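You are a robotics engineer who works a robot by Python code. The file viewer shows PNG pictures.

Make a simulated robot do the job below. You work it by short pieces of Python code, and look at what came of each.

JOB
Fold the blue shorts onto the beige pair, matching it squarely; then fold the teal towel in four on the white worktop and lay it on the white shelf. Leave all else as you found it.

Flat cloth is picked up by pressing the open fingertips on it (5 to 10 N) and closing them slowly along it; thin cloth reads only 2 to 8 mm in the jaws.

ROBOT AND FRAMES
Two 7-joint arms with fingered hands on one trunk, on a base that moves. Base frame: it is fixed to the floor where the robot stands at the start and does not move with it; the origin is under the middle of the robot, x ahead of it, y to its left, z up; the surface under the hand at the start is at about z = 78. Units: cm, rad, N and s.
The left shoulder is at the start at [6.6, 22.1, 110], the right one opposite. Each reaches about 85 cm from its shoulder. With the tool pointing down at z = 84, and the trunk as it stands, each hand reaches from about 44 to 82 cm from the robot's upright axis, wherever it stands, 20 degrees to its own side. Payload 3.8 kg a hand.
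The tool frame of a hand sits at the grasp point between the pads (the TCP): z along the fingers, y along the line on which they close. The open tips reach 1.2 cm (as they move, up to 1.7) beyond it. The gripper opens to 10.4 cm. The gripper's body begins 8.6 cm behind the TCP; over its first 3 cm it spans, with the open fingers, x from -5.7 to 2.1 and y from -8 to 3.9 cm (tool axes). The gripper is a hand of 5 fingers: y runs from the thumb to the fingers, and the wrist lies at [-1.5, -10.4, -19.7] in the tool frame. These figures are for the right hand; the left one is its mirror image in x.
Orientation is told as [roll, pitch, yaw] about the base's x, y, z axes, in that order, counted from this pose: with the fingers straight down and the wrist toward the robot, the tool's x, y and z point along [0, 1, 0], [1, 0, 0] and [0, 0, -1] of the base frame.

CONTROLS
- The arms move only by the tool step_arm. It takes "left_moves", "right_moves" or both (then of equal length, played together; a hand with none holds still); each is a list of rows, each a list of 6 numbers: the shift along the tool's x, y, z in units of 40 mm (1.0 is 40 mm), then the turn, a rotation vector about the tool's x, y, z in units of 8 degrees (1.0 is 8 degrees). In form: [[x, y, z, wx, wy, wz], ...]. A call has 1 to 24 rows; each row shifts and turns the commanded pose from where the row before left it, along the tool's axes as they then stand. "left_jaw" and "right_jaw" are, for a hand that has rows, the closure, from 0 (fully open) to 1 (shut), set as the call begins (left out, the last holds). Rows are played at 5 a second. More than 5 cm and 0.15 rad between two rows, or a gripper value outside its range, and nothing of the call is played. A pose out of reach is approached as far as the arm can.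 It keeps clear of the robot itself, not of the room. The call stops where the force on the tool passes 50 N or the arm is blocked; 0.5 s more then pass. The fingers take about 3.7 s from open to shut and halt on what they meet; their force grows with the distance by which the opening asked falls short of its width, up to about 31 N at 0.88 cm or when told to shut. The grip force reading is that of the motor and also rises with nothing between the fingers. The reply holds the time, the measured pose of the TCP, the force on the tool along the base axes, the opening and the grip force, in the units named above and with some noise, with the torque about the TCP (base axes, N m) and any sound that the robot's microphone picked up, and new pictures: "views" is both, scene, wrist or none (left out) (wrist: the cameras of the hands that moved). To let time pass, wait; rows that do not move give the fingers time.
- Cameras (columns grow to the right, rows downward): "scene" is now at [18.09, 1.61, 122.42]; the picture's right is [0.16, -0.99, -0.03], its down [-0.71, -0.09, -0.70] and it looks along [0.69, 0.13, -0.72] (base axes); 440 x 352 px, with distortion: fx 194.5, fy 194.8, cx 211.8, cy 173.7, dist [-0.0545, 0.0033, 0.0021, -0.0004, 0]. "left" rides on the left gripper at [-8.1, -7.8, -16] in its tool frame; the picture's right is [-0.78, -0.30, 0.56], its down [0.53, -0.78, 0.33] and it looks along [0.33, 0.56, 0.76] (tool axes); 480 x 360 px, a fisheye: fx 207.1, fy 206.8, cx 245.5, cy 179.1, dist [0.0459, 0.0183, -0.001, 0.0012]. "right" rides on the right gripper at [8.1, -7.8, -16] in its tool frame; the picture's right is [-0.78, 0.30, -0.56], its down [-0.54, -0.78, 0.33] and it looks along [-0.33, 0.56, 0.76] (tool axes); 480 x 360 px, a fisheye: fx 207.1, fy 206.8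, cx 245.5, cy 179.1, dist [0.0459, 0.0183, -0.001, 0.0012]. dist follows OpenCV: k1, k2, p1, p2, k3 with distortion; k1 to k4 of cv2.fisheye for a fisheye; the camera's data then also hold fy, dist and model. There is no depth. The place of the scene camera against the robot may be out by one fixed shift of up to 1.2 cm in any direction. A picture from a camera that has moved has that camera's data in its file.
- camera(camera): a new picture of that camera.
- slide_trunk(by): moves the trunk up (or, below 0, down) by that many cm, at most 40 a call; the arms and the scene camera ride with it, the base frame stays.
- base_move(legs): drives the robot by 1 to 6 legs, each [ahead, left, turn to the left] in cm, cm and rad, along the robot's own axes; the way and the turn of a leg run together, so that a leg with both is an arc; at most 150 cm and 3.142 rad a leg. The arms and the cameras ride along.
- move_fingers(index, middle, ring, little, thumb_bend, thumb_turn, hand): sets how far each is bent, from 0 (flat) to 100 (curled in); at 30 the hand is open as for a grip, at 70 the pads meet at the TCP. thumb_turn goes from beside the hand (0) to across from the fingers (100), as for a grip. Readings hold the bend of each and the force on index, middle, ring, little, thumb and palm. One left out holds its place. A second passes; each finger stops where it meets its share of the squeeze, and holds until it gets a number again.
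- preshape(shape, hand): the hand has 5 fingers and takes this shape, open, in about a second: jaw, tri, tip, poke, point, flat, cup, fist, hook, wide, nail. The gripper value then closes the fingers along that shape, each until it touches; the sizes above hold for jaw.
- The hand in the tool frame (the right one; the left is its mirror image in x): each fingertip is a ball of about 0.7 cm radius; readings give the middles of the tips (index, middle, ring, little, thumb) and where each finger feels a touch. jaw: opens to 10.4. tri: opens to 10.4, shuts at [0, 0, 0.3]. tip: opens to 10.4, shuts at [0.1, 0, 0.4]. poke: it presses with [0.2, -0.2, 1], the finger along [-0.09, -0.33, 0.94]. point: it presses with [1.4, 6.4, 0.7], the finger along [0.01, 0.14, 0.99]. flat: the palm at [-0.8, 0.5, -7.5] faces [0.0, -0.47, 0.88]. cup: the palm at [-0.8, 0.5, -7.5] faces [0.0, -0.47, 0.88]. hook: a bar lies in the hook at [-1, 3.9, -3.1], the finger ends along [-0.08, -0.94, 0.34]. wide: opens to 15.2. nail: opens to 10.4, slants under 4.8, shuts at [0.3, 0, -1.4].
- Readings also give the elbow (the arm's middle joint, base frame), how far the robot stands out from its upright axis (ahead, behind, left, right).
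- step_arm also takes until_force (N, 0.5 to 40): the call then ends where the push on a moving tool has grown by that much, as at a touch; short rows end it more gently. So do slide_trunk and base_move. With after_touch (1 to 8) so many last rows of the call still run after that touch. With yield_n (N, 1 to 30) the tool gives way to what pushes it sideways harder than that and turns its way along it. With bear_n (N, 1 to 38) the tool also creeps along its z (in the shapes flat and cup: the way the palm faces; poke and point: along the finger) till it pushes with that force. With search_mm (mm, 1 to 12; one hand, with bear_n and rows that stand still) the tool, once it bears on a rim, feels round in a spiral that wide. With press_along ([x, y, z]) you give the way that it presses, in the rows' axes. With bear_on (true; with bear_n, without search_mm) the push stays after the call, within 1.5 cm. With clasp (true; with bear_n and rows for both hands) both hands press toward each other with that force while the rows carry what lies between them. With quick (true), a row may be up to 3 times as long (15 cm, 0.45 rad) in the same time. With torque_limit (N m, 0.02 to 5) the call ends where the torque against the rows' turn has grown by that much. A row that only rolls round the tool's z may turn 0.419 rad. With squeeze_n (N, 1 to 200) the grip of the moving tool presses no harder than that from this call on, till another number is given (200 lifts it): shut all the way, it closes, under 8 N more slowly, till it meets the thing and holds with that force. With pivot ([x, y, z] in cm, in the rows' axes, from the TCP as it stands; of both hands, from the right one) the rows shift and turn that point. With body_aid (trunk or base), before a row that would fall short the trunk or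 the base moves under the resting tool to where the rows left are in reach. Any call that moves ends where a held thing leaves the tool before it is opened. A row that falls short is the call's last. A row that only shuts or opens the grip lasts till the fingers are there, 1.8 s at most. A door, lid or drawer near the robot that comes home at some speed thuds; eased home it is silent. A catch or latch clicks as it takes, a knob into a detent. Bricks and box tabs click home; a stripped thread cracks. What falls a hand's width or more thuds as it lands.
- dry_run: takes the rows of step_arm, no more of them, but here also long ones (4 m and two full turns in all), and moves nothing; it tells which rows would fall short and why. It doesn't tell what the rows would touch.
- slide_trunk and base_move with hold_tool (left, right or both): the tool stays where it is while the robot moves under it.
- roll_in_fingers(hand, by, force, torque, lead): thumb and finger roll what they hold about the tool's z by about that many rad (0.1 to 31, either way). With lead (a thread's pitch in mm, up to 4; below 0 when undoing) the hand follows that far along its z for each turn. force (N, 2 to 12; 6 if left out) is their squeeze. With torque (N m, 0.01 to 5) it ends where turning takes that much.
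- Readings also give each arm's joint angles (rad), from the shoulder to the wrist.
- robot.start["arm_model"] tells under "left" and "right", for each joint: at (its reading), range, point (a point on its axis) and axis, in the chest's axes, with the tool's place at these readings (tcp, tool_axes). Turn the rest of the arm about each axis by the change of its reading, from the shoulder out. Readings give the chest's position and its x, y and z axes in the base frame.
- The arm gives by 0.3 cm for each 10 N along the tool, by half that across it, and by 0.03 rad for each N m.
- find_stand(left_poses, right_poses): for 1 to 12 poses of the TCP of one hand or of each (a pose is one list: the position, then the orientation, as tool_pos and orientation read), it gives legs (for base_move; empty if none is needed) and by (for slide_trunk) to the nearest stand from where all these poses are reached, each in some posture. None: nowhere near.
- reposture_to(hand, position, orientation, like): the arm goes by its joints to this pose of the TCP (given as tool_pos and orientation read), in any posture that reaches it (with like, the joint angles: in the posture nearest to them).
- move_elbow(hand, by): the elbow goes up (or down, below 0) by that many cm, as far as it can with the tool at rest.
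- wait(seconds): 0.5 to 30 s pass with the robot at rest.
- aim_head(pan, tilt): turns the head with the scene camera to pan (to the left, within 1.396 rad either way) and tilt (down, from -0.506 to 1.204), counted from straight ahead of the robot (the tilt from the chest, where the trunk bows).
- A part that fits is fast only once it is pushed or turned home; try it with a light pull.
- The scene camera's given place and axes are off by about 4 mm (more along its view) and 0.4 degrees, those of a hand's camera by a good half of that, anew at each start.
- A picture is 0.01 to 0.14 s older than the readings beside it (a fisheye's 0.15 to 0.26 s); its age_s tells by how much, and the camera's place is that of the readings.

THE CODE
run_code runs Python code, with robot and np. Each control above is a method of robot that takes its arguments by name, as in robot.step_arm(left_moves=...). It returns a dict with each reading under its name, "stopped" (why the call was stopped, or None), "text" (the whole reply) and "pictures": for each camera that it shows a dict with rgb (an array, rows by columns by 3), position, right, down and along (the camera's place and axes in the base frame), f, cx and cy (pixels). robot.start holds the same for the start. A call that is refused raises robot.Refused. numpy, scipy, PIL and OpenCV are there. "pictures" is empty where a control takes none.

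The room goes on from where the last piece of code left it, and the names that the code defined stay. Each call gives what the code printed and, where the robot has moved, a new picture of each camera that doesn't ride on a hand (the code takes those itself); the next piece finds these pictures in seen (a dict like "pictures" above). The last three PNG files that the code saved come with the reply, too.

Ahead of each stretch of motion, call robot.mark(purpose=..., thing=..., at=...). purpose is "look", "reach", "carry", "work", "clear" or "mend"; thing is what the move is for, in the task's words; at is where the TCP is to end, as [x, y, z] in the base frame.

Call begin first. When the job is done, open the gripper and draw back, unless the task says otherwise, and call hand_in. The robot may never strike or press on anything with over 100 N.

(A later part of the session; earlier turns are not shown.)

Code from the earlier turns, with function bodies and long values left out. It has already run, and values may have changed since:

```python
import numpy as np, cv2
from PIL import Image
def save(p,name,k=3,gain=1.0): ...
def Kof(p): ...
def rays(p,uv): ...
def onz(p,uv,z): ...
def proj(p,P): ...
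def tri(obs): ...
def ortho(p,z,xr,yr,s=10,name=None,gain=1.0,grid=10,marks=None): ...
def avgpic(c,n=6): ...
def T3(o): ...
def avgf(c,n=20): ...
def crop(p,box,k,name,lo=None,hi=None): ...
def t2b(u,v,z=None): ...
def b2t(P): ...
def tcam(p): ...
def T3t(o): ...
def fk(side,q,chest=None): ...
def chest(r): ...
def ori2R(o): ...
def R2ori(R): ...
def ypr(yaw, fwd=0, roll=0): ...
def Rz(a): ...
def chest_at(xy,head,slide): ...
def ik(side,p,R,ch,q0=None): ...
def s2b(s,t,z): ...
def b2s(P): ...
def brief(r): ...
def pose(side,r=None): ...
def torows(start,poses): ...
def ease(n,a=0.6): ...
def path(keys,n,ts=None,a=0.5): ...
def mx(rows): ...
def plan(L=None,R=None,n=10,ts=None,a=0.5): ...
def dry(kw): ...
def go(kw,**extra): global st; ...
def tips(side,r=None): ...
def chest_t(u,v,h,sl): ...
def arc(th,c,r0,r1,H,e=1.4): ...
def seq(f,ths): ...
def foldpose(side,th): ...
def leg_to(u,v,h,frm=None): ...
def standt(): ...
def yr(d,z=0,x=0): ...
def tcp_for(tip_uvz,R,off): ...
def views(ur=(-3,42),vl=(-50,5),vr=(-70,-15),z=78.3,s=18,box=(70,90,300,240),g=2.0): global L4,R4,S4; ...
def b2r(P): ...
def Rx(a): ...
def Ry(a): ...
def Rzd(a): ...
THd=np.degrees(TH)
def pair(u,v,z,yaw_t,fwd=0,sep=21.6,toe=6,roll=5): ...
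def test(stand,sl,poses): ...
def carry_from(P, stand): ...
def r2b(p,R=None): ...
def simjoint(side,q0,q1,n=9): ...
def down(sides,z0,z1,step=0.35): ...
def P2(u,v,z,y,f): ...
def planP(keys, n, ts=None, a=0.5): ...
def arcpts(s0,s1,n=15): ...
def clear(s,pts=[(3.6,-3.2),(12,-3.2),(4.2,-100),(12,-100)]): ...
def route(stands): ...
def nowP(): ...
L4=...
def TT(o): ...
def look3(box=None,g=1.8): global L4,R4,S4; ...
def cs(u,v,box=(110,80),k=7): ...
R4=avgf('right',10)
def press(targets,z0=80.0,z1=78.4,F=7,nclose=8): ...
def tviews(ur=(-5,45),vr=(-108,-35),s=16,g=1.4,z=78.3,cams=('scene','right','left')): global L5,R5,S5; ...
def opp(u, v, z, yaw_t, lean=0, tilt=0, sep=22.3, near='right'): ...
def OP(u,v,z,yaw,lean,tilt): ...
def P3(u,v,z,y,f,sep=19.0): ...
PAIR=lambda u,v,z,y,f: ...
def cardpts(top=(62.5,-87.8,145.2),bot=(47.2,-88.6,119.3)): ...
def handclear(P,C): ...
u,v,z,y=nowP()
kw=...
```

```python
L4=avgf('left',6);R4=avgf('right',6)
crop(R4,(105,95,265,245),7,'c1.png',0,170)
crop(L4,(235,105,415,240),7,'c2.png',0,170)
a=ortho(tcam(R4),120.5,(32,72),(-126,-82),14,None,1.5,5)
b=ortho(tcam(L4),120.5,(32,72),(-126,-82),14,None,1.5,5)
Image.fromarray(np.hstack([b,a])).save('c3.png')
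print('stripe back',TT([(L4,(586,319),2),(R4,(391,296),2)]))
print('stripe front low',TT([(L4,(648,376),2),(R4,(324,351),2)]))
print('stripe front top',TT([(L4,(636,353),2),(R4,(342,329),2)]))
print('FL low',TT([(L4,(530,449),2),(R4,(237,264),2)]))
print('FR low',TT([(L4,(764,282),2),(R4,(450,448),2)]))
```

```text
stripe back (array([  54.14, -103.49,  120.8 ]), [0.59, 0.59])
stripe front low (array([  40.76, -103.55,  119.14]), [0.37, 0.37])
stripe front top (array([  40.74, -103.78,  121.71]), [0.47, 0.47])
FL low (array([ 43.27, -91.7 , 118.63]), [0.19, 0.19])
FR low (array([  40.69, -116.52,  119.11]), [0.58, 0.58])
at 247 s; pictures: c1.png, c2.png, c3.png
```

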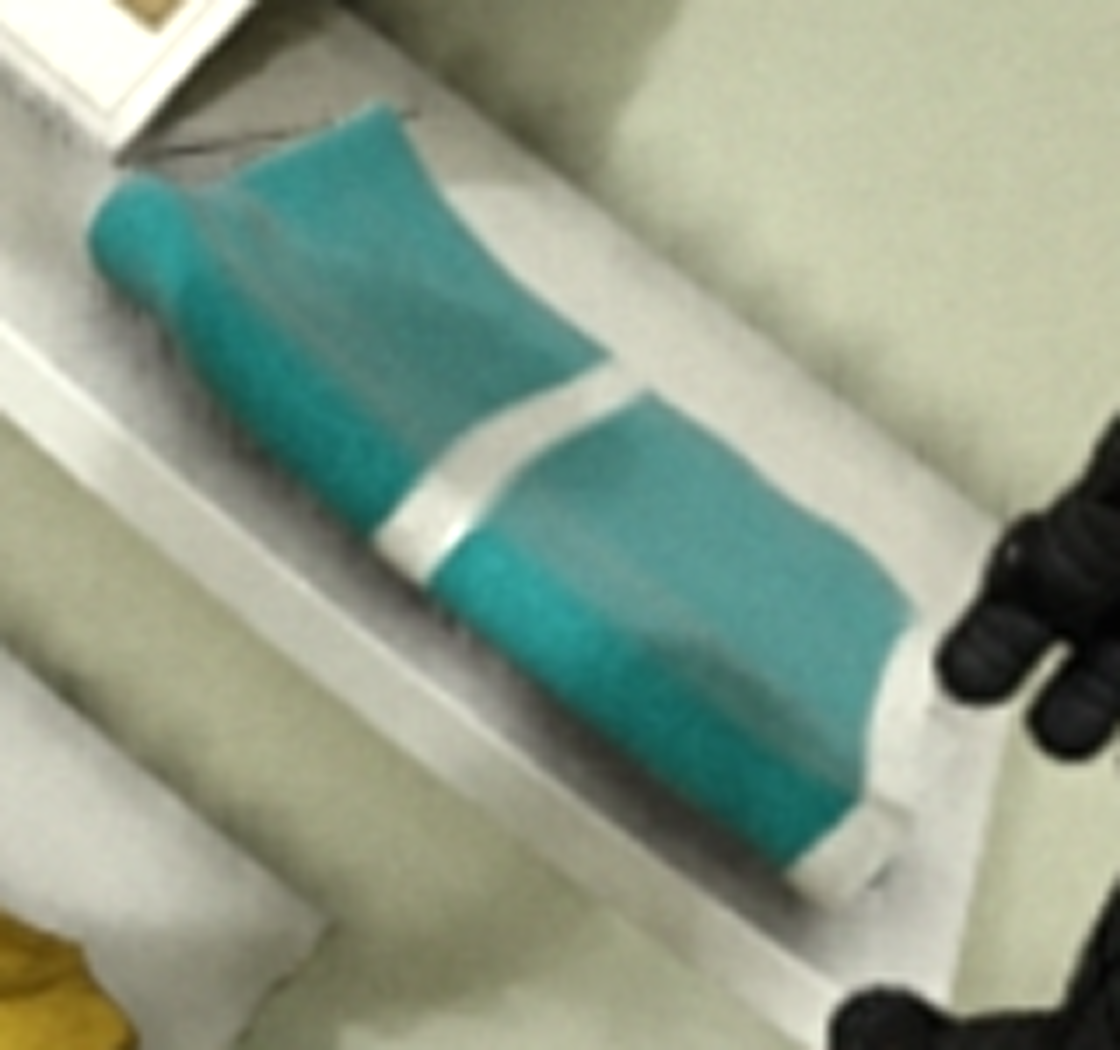

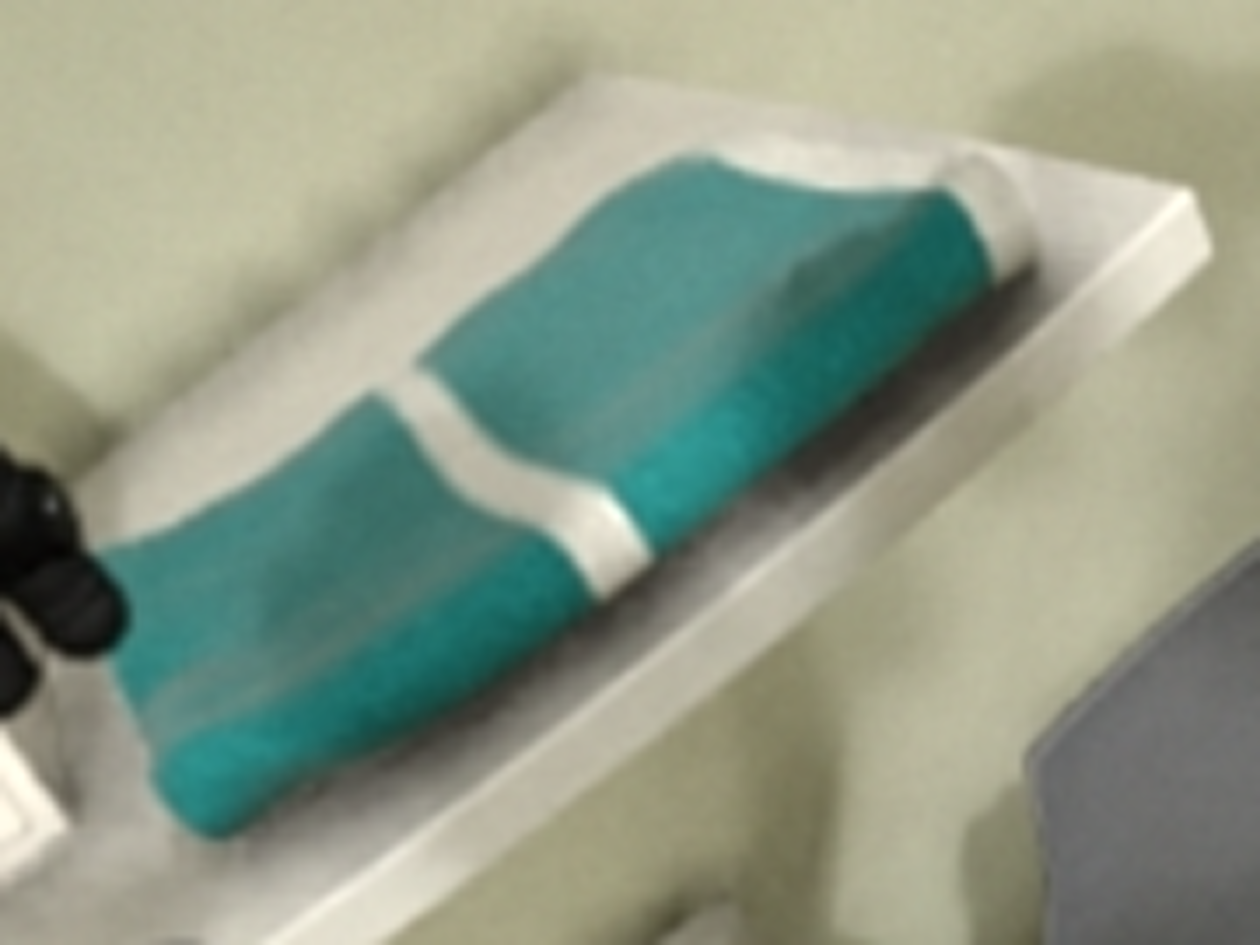

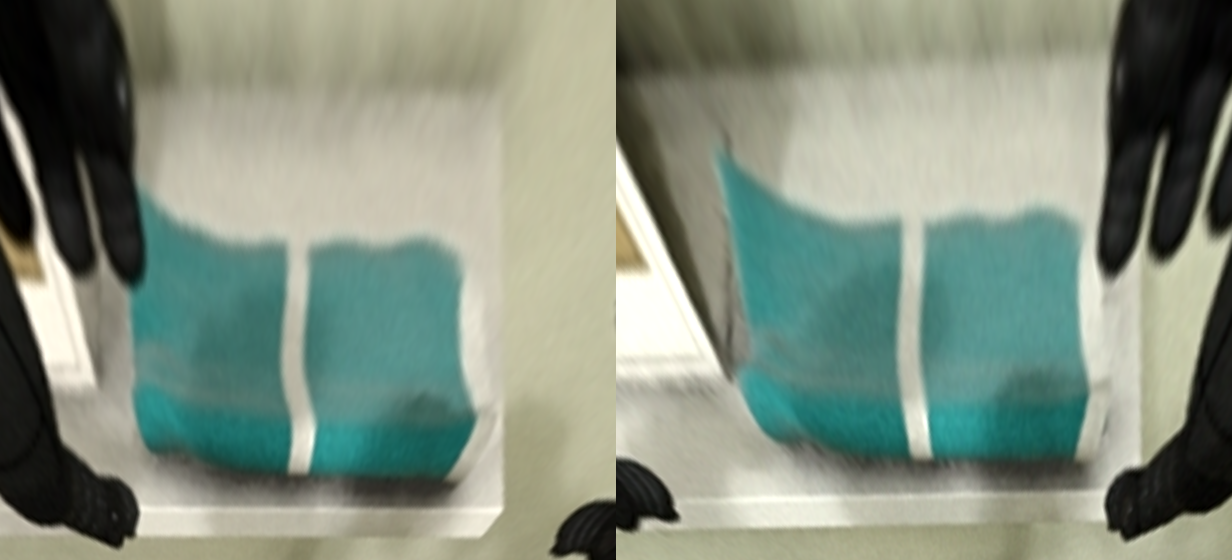

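```python
def Lp(x,y): return (L4,(235+x/7-.43,105+y/7-.43),1)
def Rp(x,y): return (R4,(105+x/7-.43,95+y/7-.43),1)
print('FR top, stripe inner',TT([Lp(935,188),Rp(865,797)]))
print('FR top, outer',TT([Lp(975,152),Rp(908,822)]))
print('FR low inner',TT([Lp(995,282),Rp(785,868)]))
print('BR inner',TT([Lp(705,153),Rp(917,615)]))
print('stripe back L',TT([Lp(375,392),Rp(612,355)]))
print('stripe mid L',TT([Lp(460,490),Rp(470,418)]))
print('FL top',TT([Lp(160,765),Rp(140,175)]))
# back-left corner: ray of the right camera cut at v=-92
for vv in (-91.5,-92.5):
    c=tcam(R4); X=onz(c,(105+380/7-.43,95+102/7-.43),119)[0]; o=c['position']; t=(vv-o[1])/(X[1]-o[1]); print('BL',o+t*(X-o))
S4=avgf('scene',8)
crop(S4,(195,115,305,175),12,'c3.png',0,170)
```

```text
FR top, stripe inner (array([  41.4 , -115.3 ,  121.62]), [0.41, 0.41])
FR top, outer (array([  40.62, -116.26,  122.18]), [0.46, 0.46])
FR low inner (array([  39.77, -114.76,  119.71]), [0.48, 0.48])
BR inner (array([  52.11, -114.8 ,  121.36]), [0.53, 0.53])
stripe back L (array([  54.85, -102.53,  120.69]), [0.37, 0.37])
stripe mid L (array([  45.35, -102.06,  121.04]), [0.18, 0.18])
FL top (array([ 42.37, -92.28, 121.83]), [0.23, 0.23])
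BL [ 55.12 -91.5  122.63]
BL [ 52.76 -92.5  123.51]
at 247 s; pictures: c3.png
```

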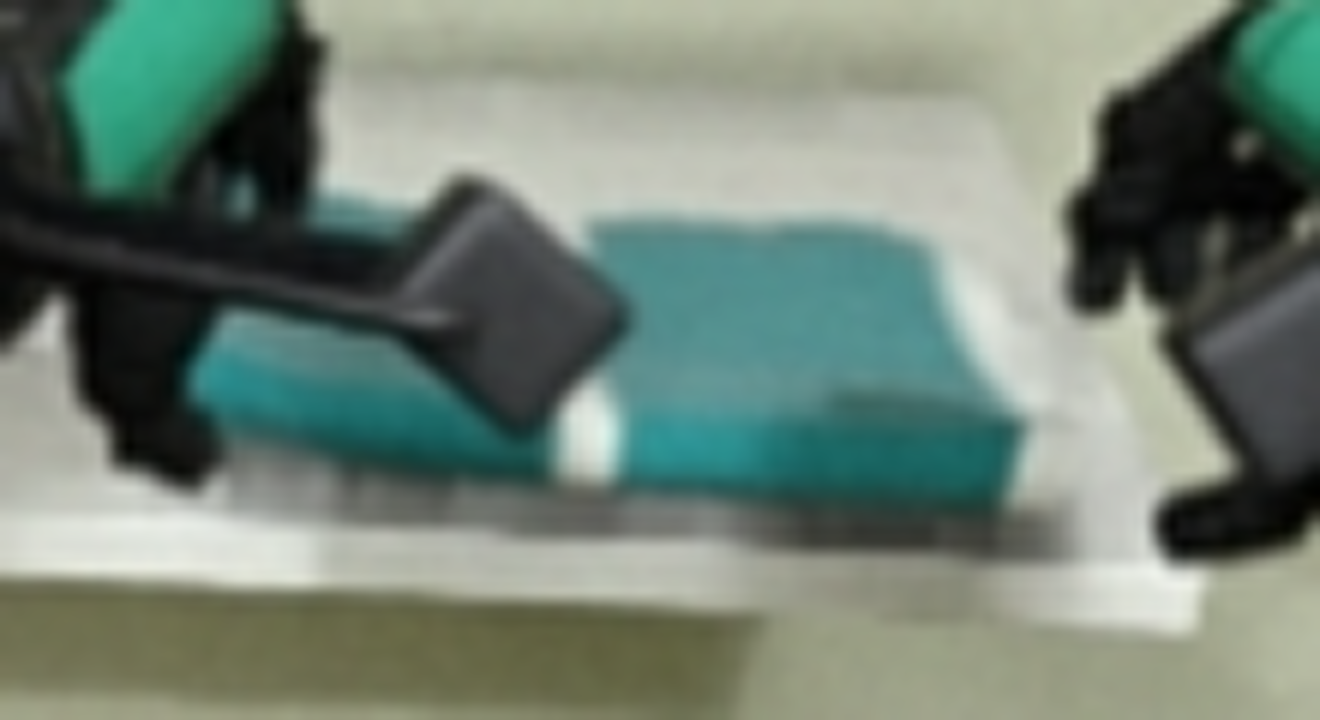

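```python
PL=(t2b(17,-82,116),ypr(THd-8,33,0)); PR=(t2b(17,-118,116),ypr(THd+8,33,0))
robot.mark(purpose='clear',thing='teal towel',at=list(map(float,PR[0])))
kw=plan(L=[PL],R=[PR],n=12)
d=dry(kw)
```

```text
{'left_moves': (np.float64(2.35), np.float64(0.007)), 'right_moves': (np.float64(1.95), np.float64(0.007))}
left hand would fall short: row 11, 12 (row 11: joint 4 at its end (1 is at the shoulder); short by 1.5 cm and 0.0 rad; the last pose is in reach with the trunk moved by -35.0 cm; with body_aid the robot looks for a place from which the rows are in reach)
right hand would fall short: row 11, 12 (row 11: joint 4 at its end (1 is at the shoulder); short by 0.8 cm and 0.0 rad; the last pose is in reach with the trunk moved by -30.0 cm; with body_aid the robot looks for a place from which the rows are in reach)
left fingertips at the last pose, as now bent (base frame): [[67.7, -47.1, 117.3], [67.3, -45.4, 117.3], [66.7, -43.9, 117.6], [66.0, -42.4, 118.8], [62.8, -47.5, 114.2]]
right fingertips at the last pose, as now bent (base frame): [[79.8, -79.0, 117.3], [80.6, -80.5, 117.3], [81.2, -82.0, 117.6], [81.6, -83.6, 118.7], [75.9, -81.8, 114.2]]
at 247 s; pictures: scene
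```

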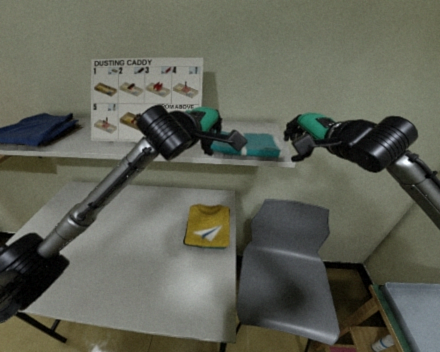

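```python
PL=(t2b(19.5,-82,110),ypr(THd-8,30,0)); PR=(t2b(19.5,-118,110),ypr(THd+8,30,0))
robot.mark(purpose='clear',thing='teal towel',at=list(map(float,PR[0])))
kw=plan(L=[PL],R=[PR],n=13)
d=dry(kw)
if d['text'].startswith('every'):
    go(kw,left_jaw=0.0,right_jaw=0.0)
    S4=avgf('scene',8); save(S4,'c3.png',3,1.7)
```

```text
{'left_moves': (np.float64(2.48), np.float64(0.008)), 'right_moves': (np.float64(2.16), np.float64(0.007))}
every row is in reach
left fingertips at the last pose, as now bent (base frame): [[70.1, -46.2, 111.1], [69.7, -44.5, 111.1], [69.1, -43.0, 111.5], [68.5, -41.5, 112.7], [65.1, -46.7, 108.4]]
right fingertips at the last pose, as now bent (base frame): [[82.3, -78.1, 111.1], [83.0, -79.6, 111.2], [83.7, -81.1, 111.5], [84.1, -82.7, 112.6], [78.2, -81.0, 108.3]]
t 250.1 stopped: None | base [32.6, -77.27, 0.355] trunk [-45.6, 0.1] chest [29.44, -78.77, 138.55]
  left [67.36, -46.2, 110.11] uv [ 19.44 -81.96] ori [  0.1 -29.7  12.7] F [1.0, -1.6, 0.7] w 9.91 g 0.1 ff [0.1, 0.1, 0.0, 0.1, 0.1, 0.0]
     q [-0.009, 0.99, -0.52, 2.351, -0.147, -0.895, 1.087] elbow [19.49, -33.7, 121.31]
  right [80.27, -79.91, 110.02] uv [  19.6  -118.06] ori [  0.  -30.5  28.8] F [0.2, -0.1, 0.2] w 9.74 g 0.0 ff [0.1, 0.0, 0.0, 0.0, 0.0, 0.1]
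     q [-0.075, 1.028, -0.445, 2.339, -0.136, -0.82, 1.101] elbow [50.81, -120.4, 122.29]
at 251 s; pictures: scene, c3.png
```

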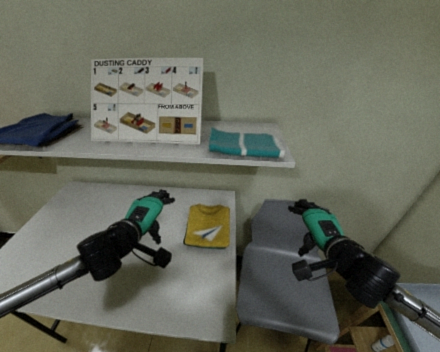

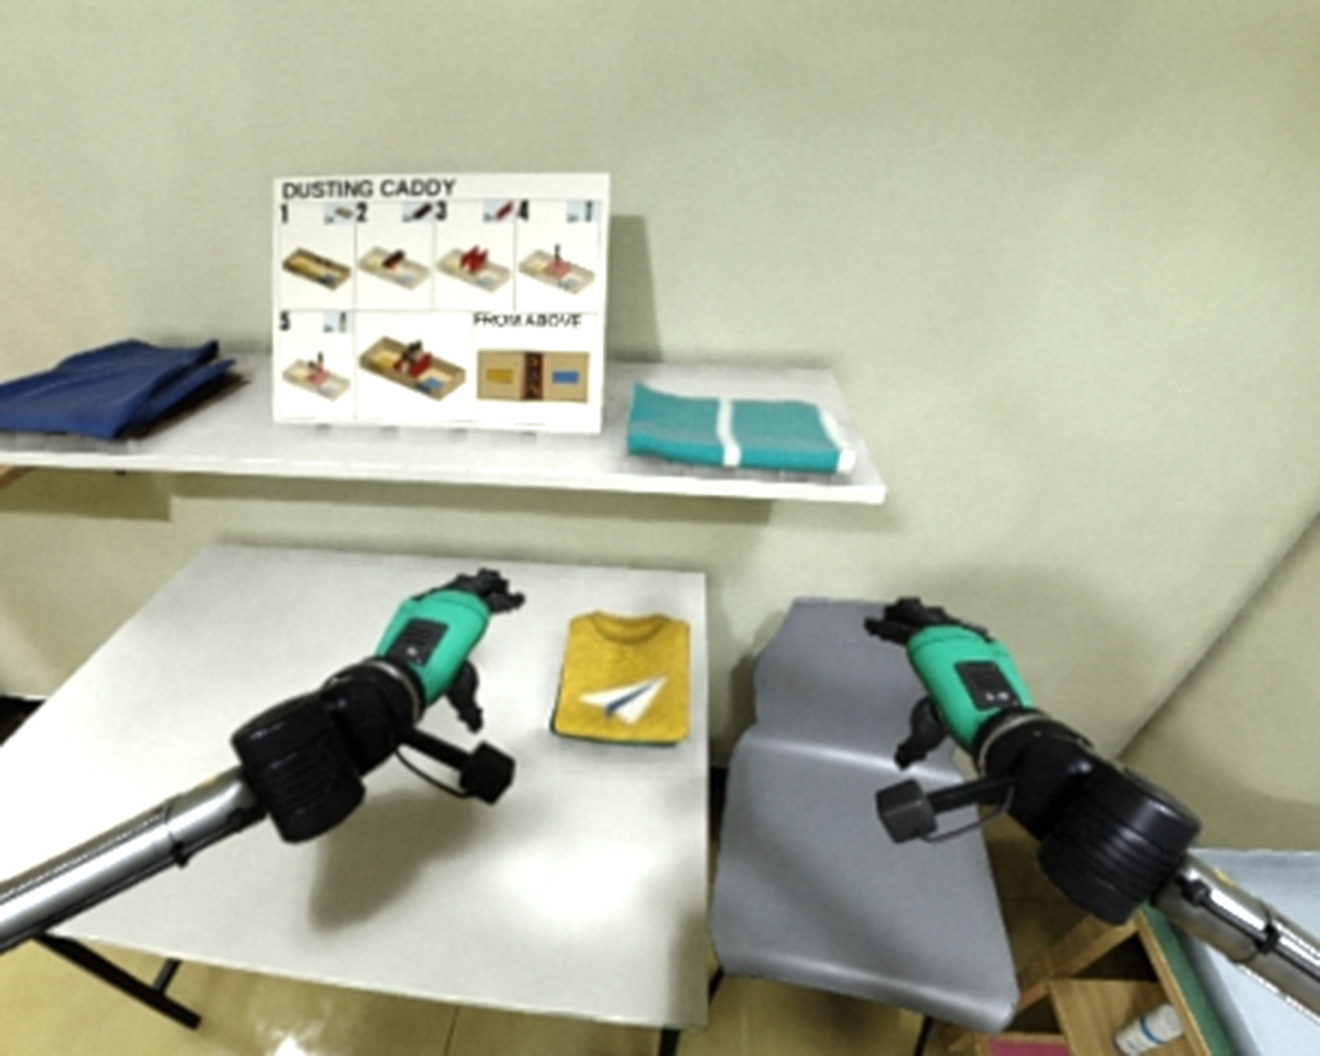

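```python
S4=avgf('scene',12)
crop(S4,(0,100,100,165),12,'c1.png',0,120)
crop(S4,(195,115,305,175),12,'c2.png',0,170)
c=tcam(S4)
for nm,(x,y),z in [('card BL',(274,424),119.3),('card BR',(601,433),119.3),('towel FL',(630,453),119.3),('towel FR',(852,471),119.3),('shelf corner',(886,491),119)]:
    print(nm,onz(c,(x/3-.33,y/3-.33),z))
```

```text
card BL [[ 44.91 -46.64 119.3 ]]
card BR [[ 45.95 -87.97 119.3 ]]
towel FL [[ 41.64 -91.89 119.3 ]]
towel FR [[  40.32 -116.14  119.3 ]]
shelf corner [[  37.21 -119.1   119.  ]]
at 253 s; pictures: c1.png, c2.png
```

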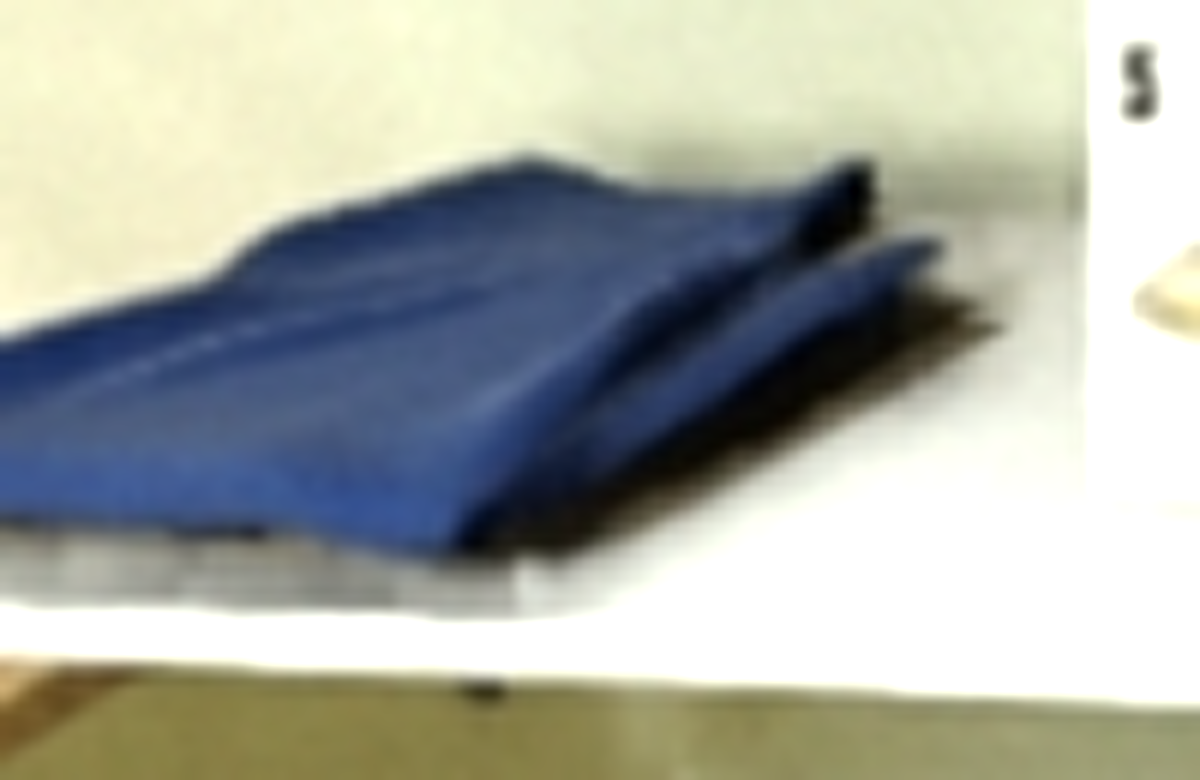

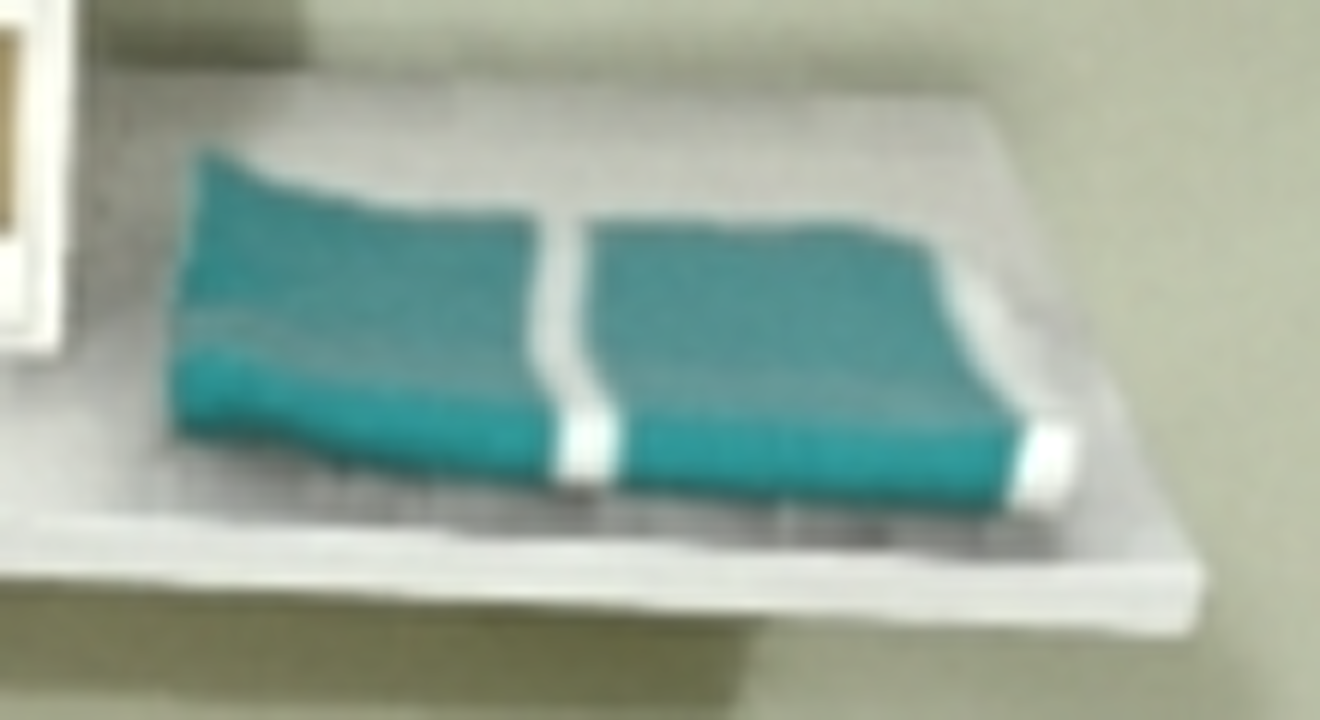

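Request:
hand_in()

```text
Handed in.
```

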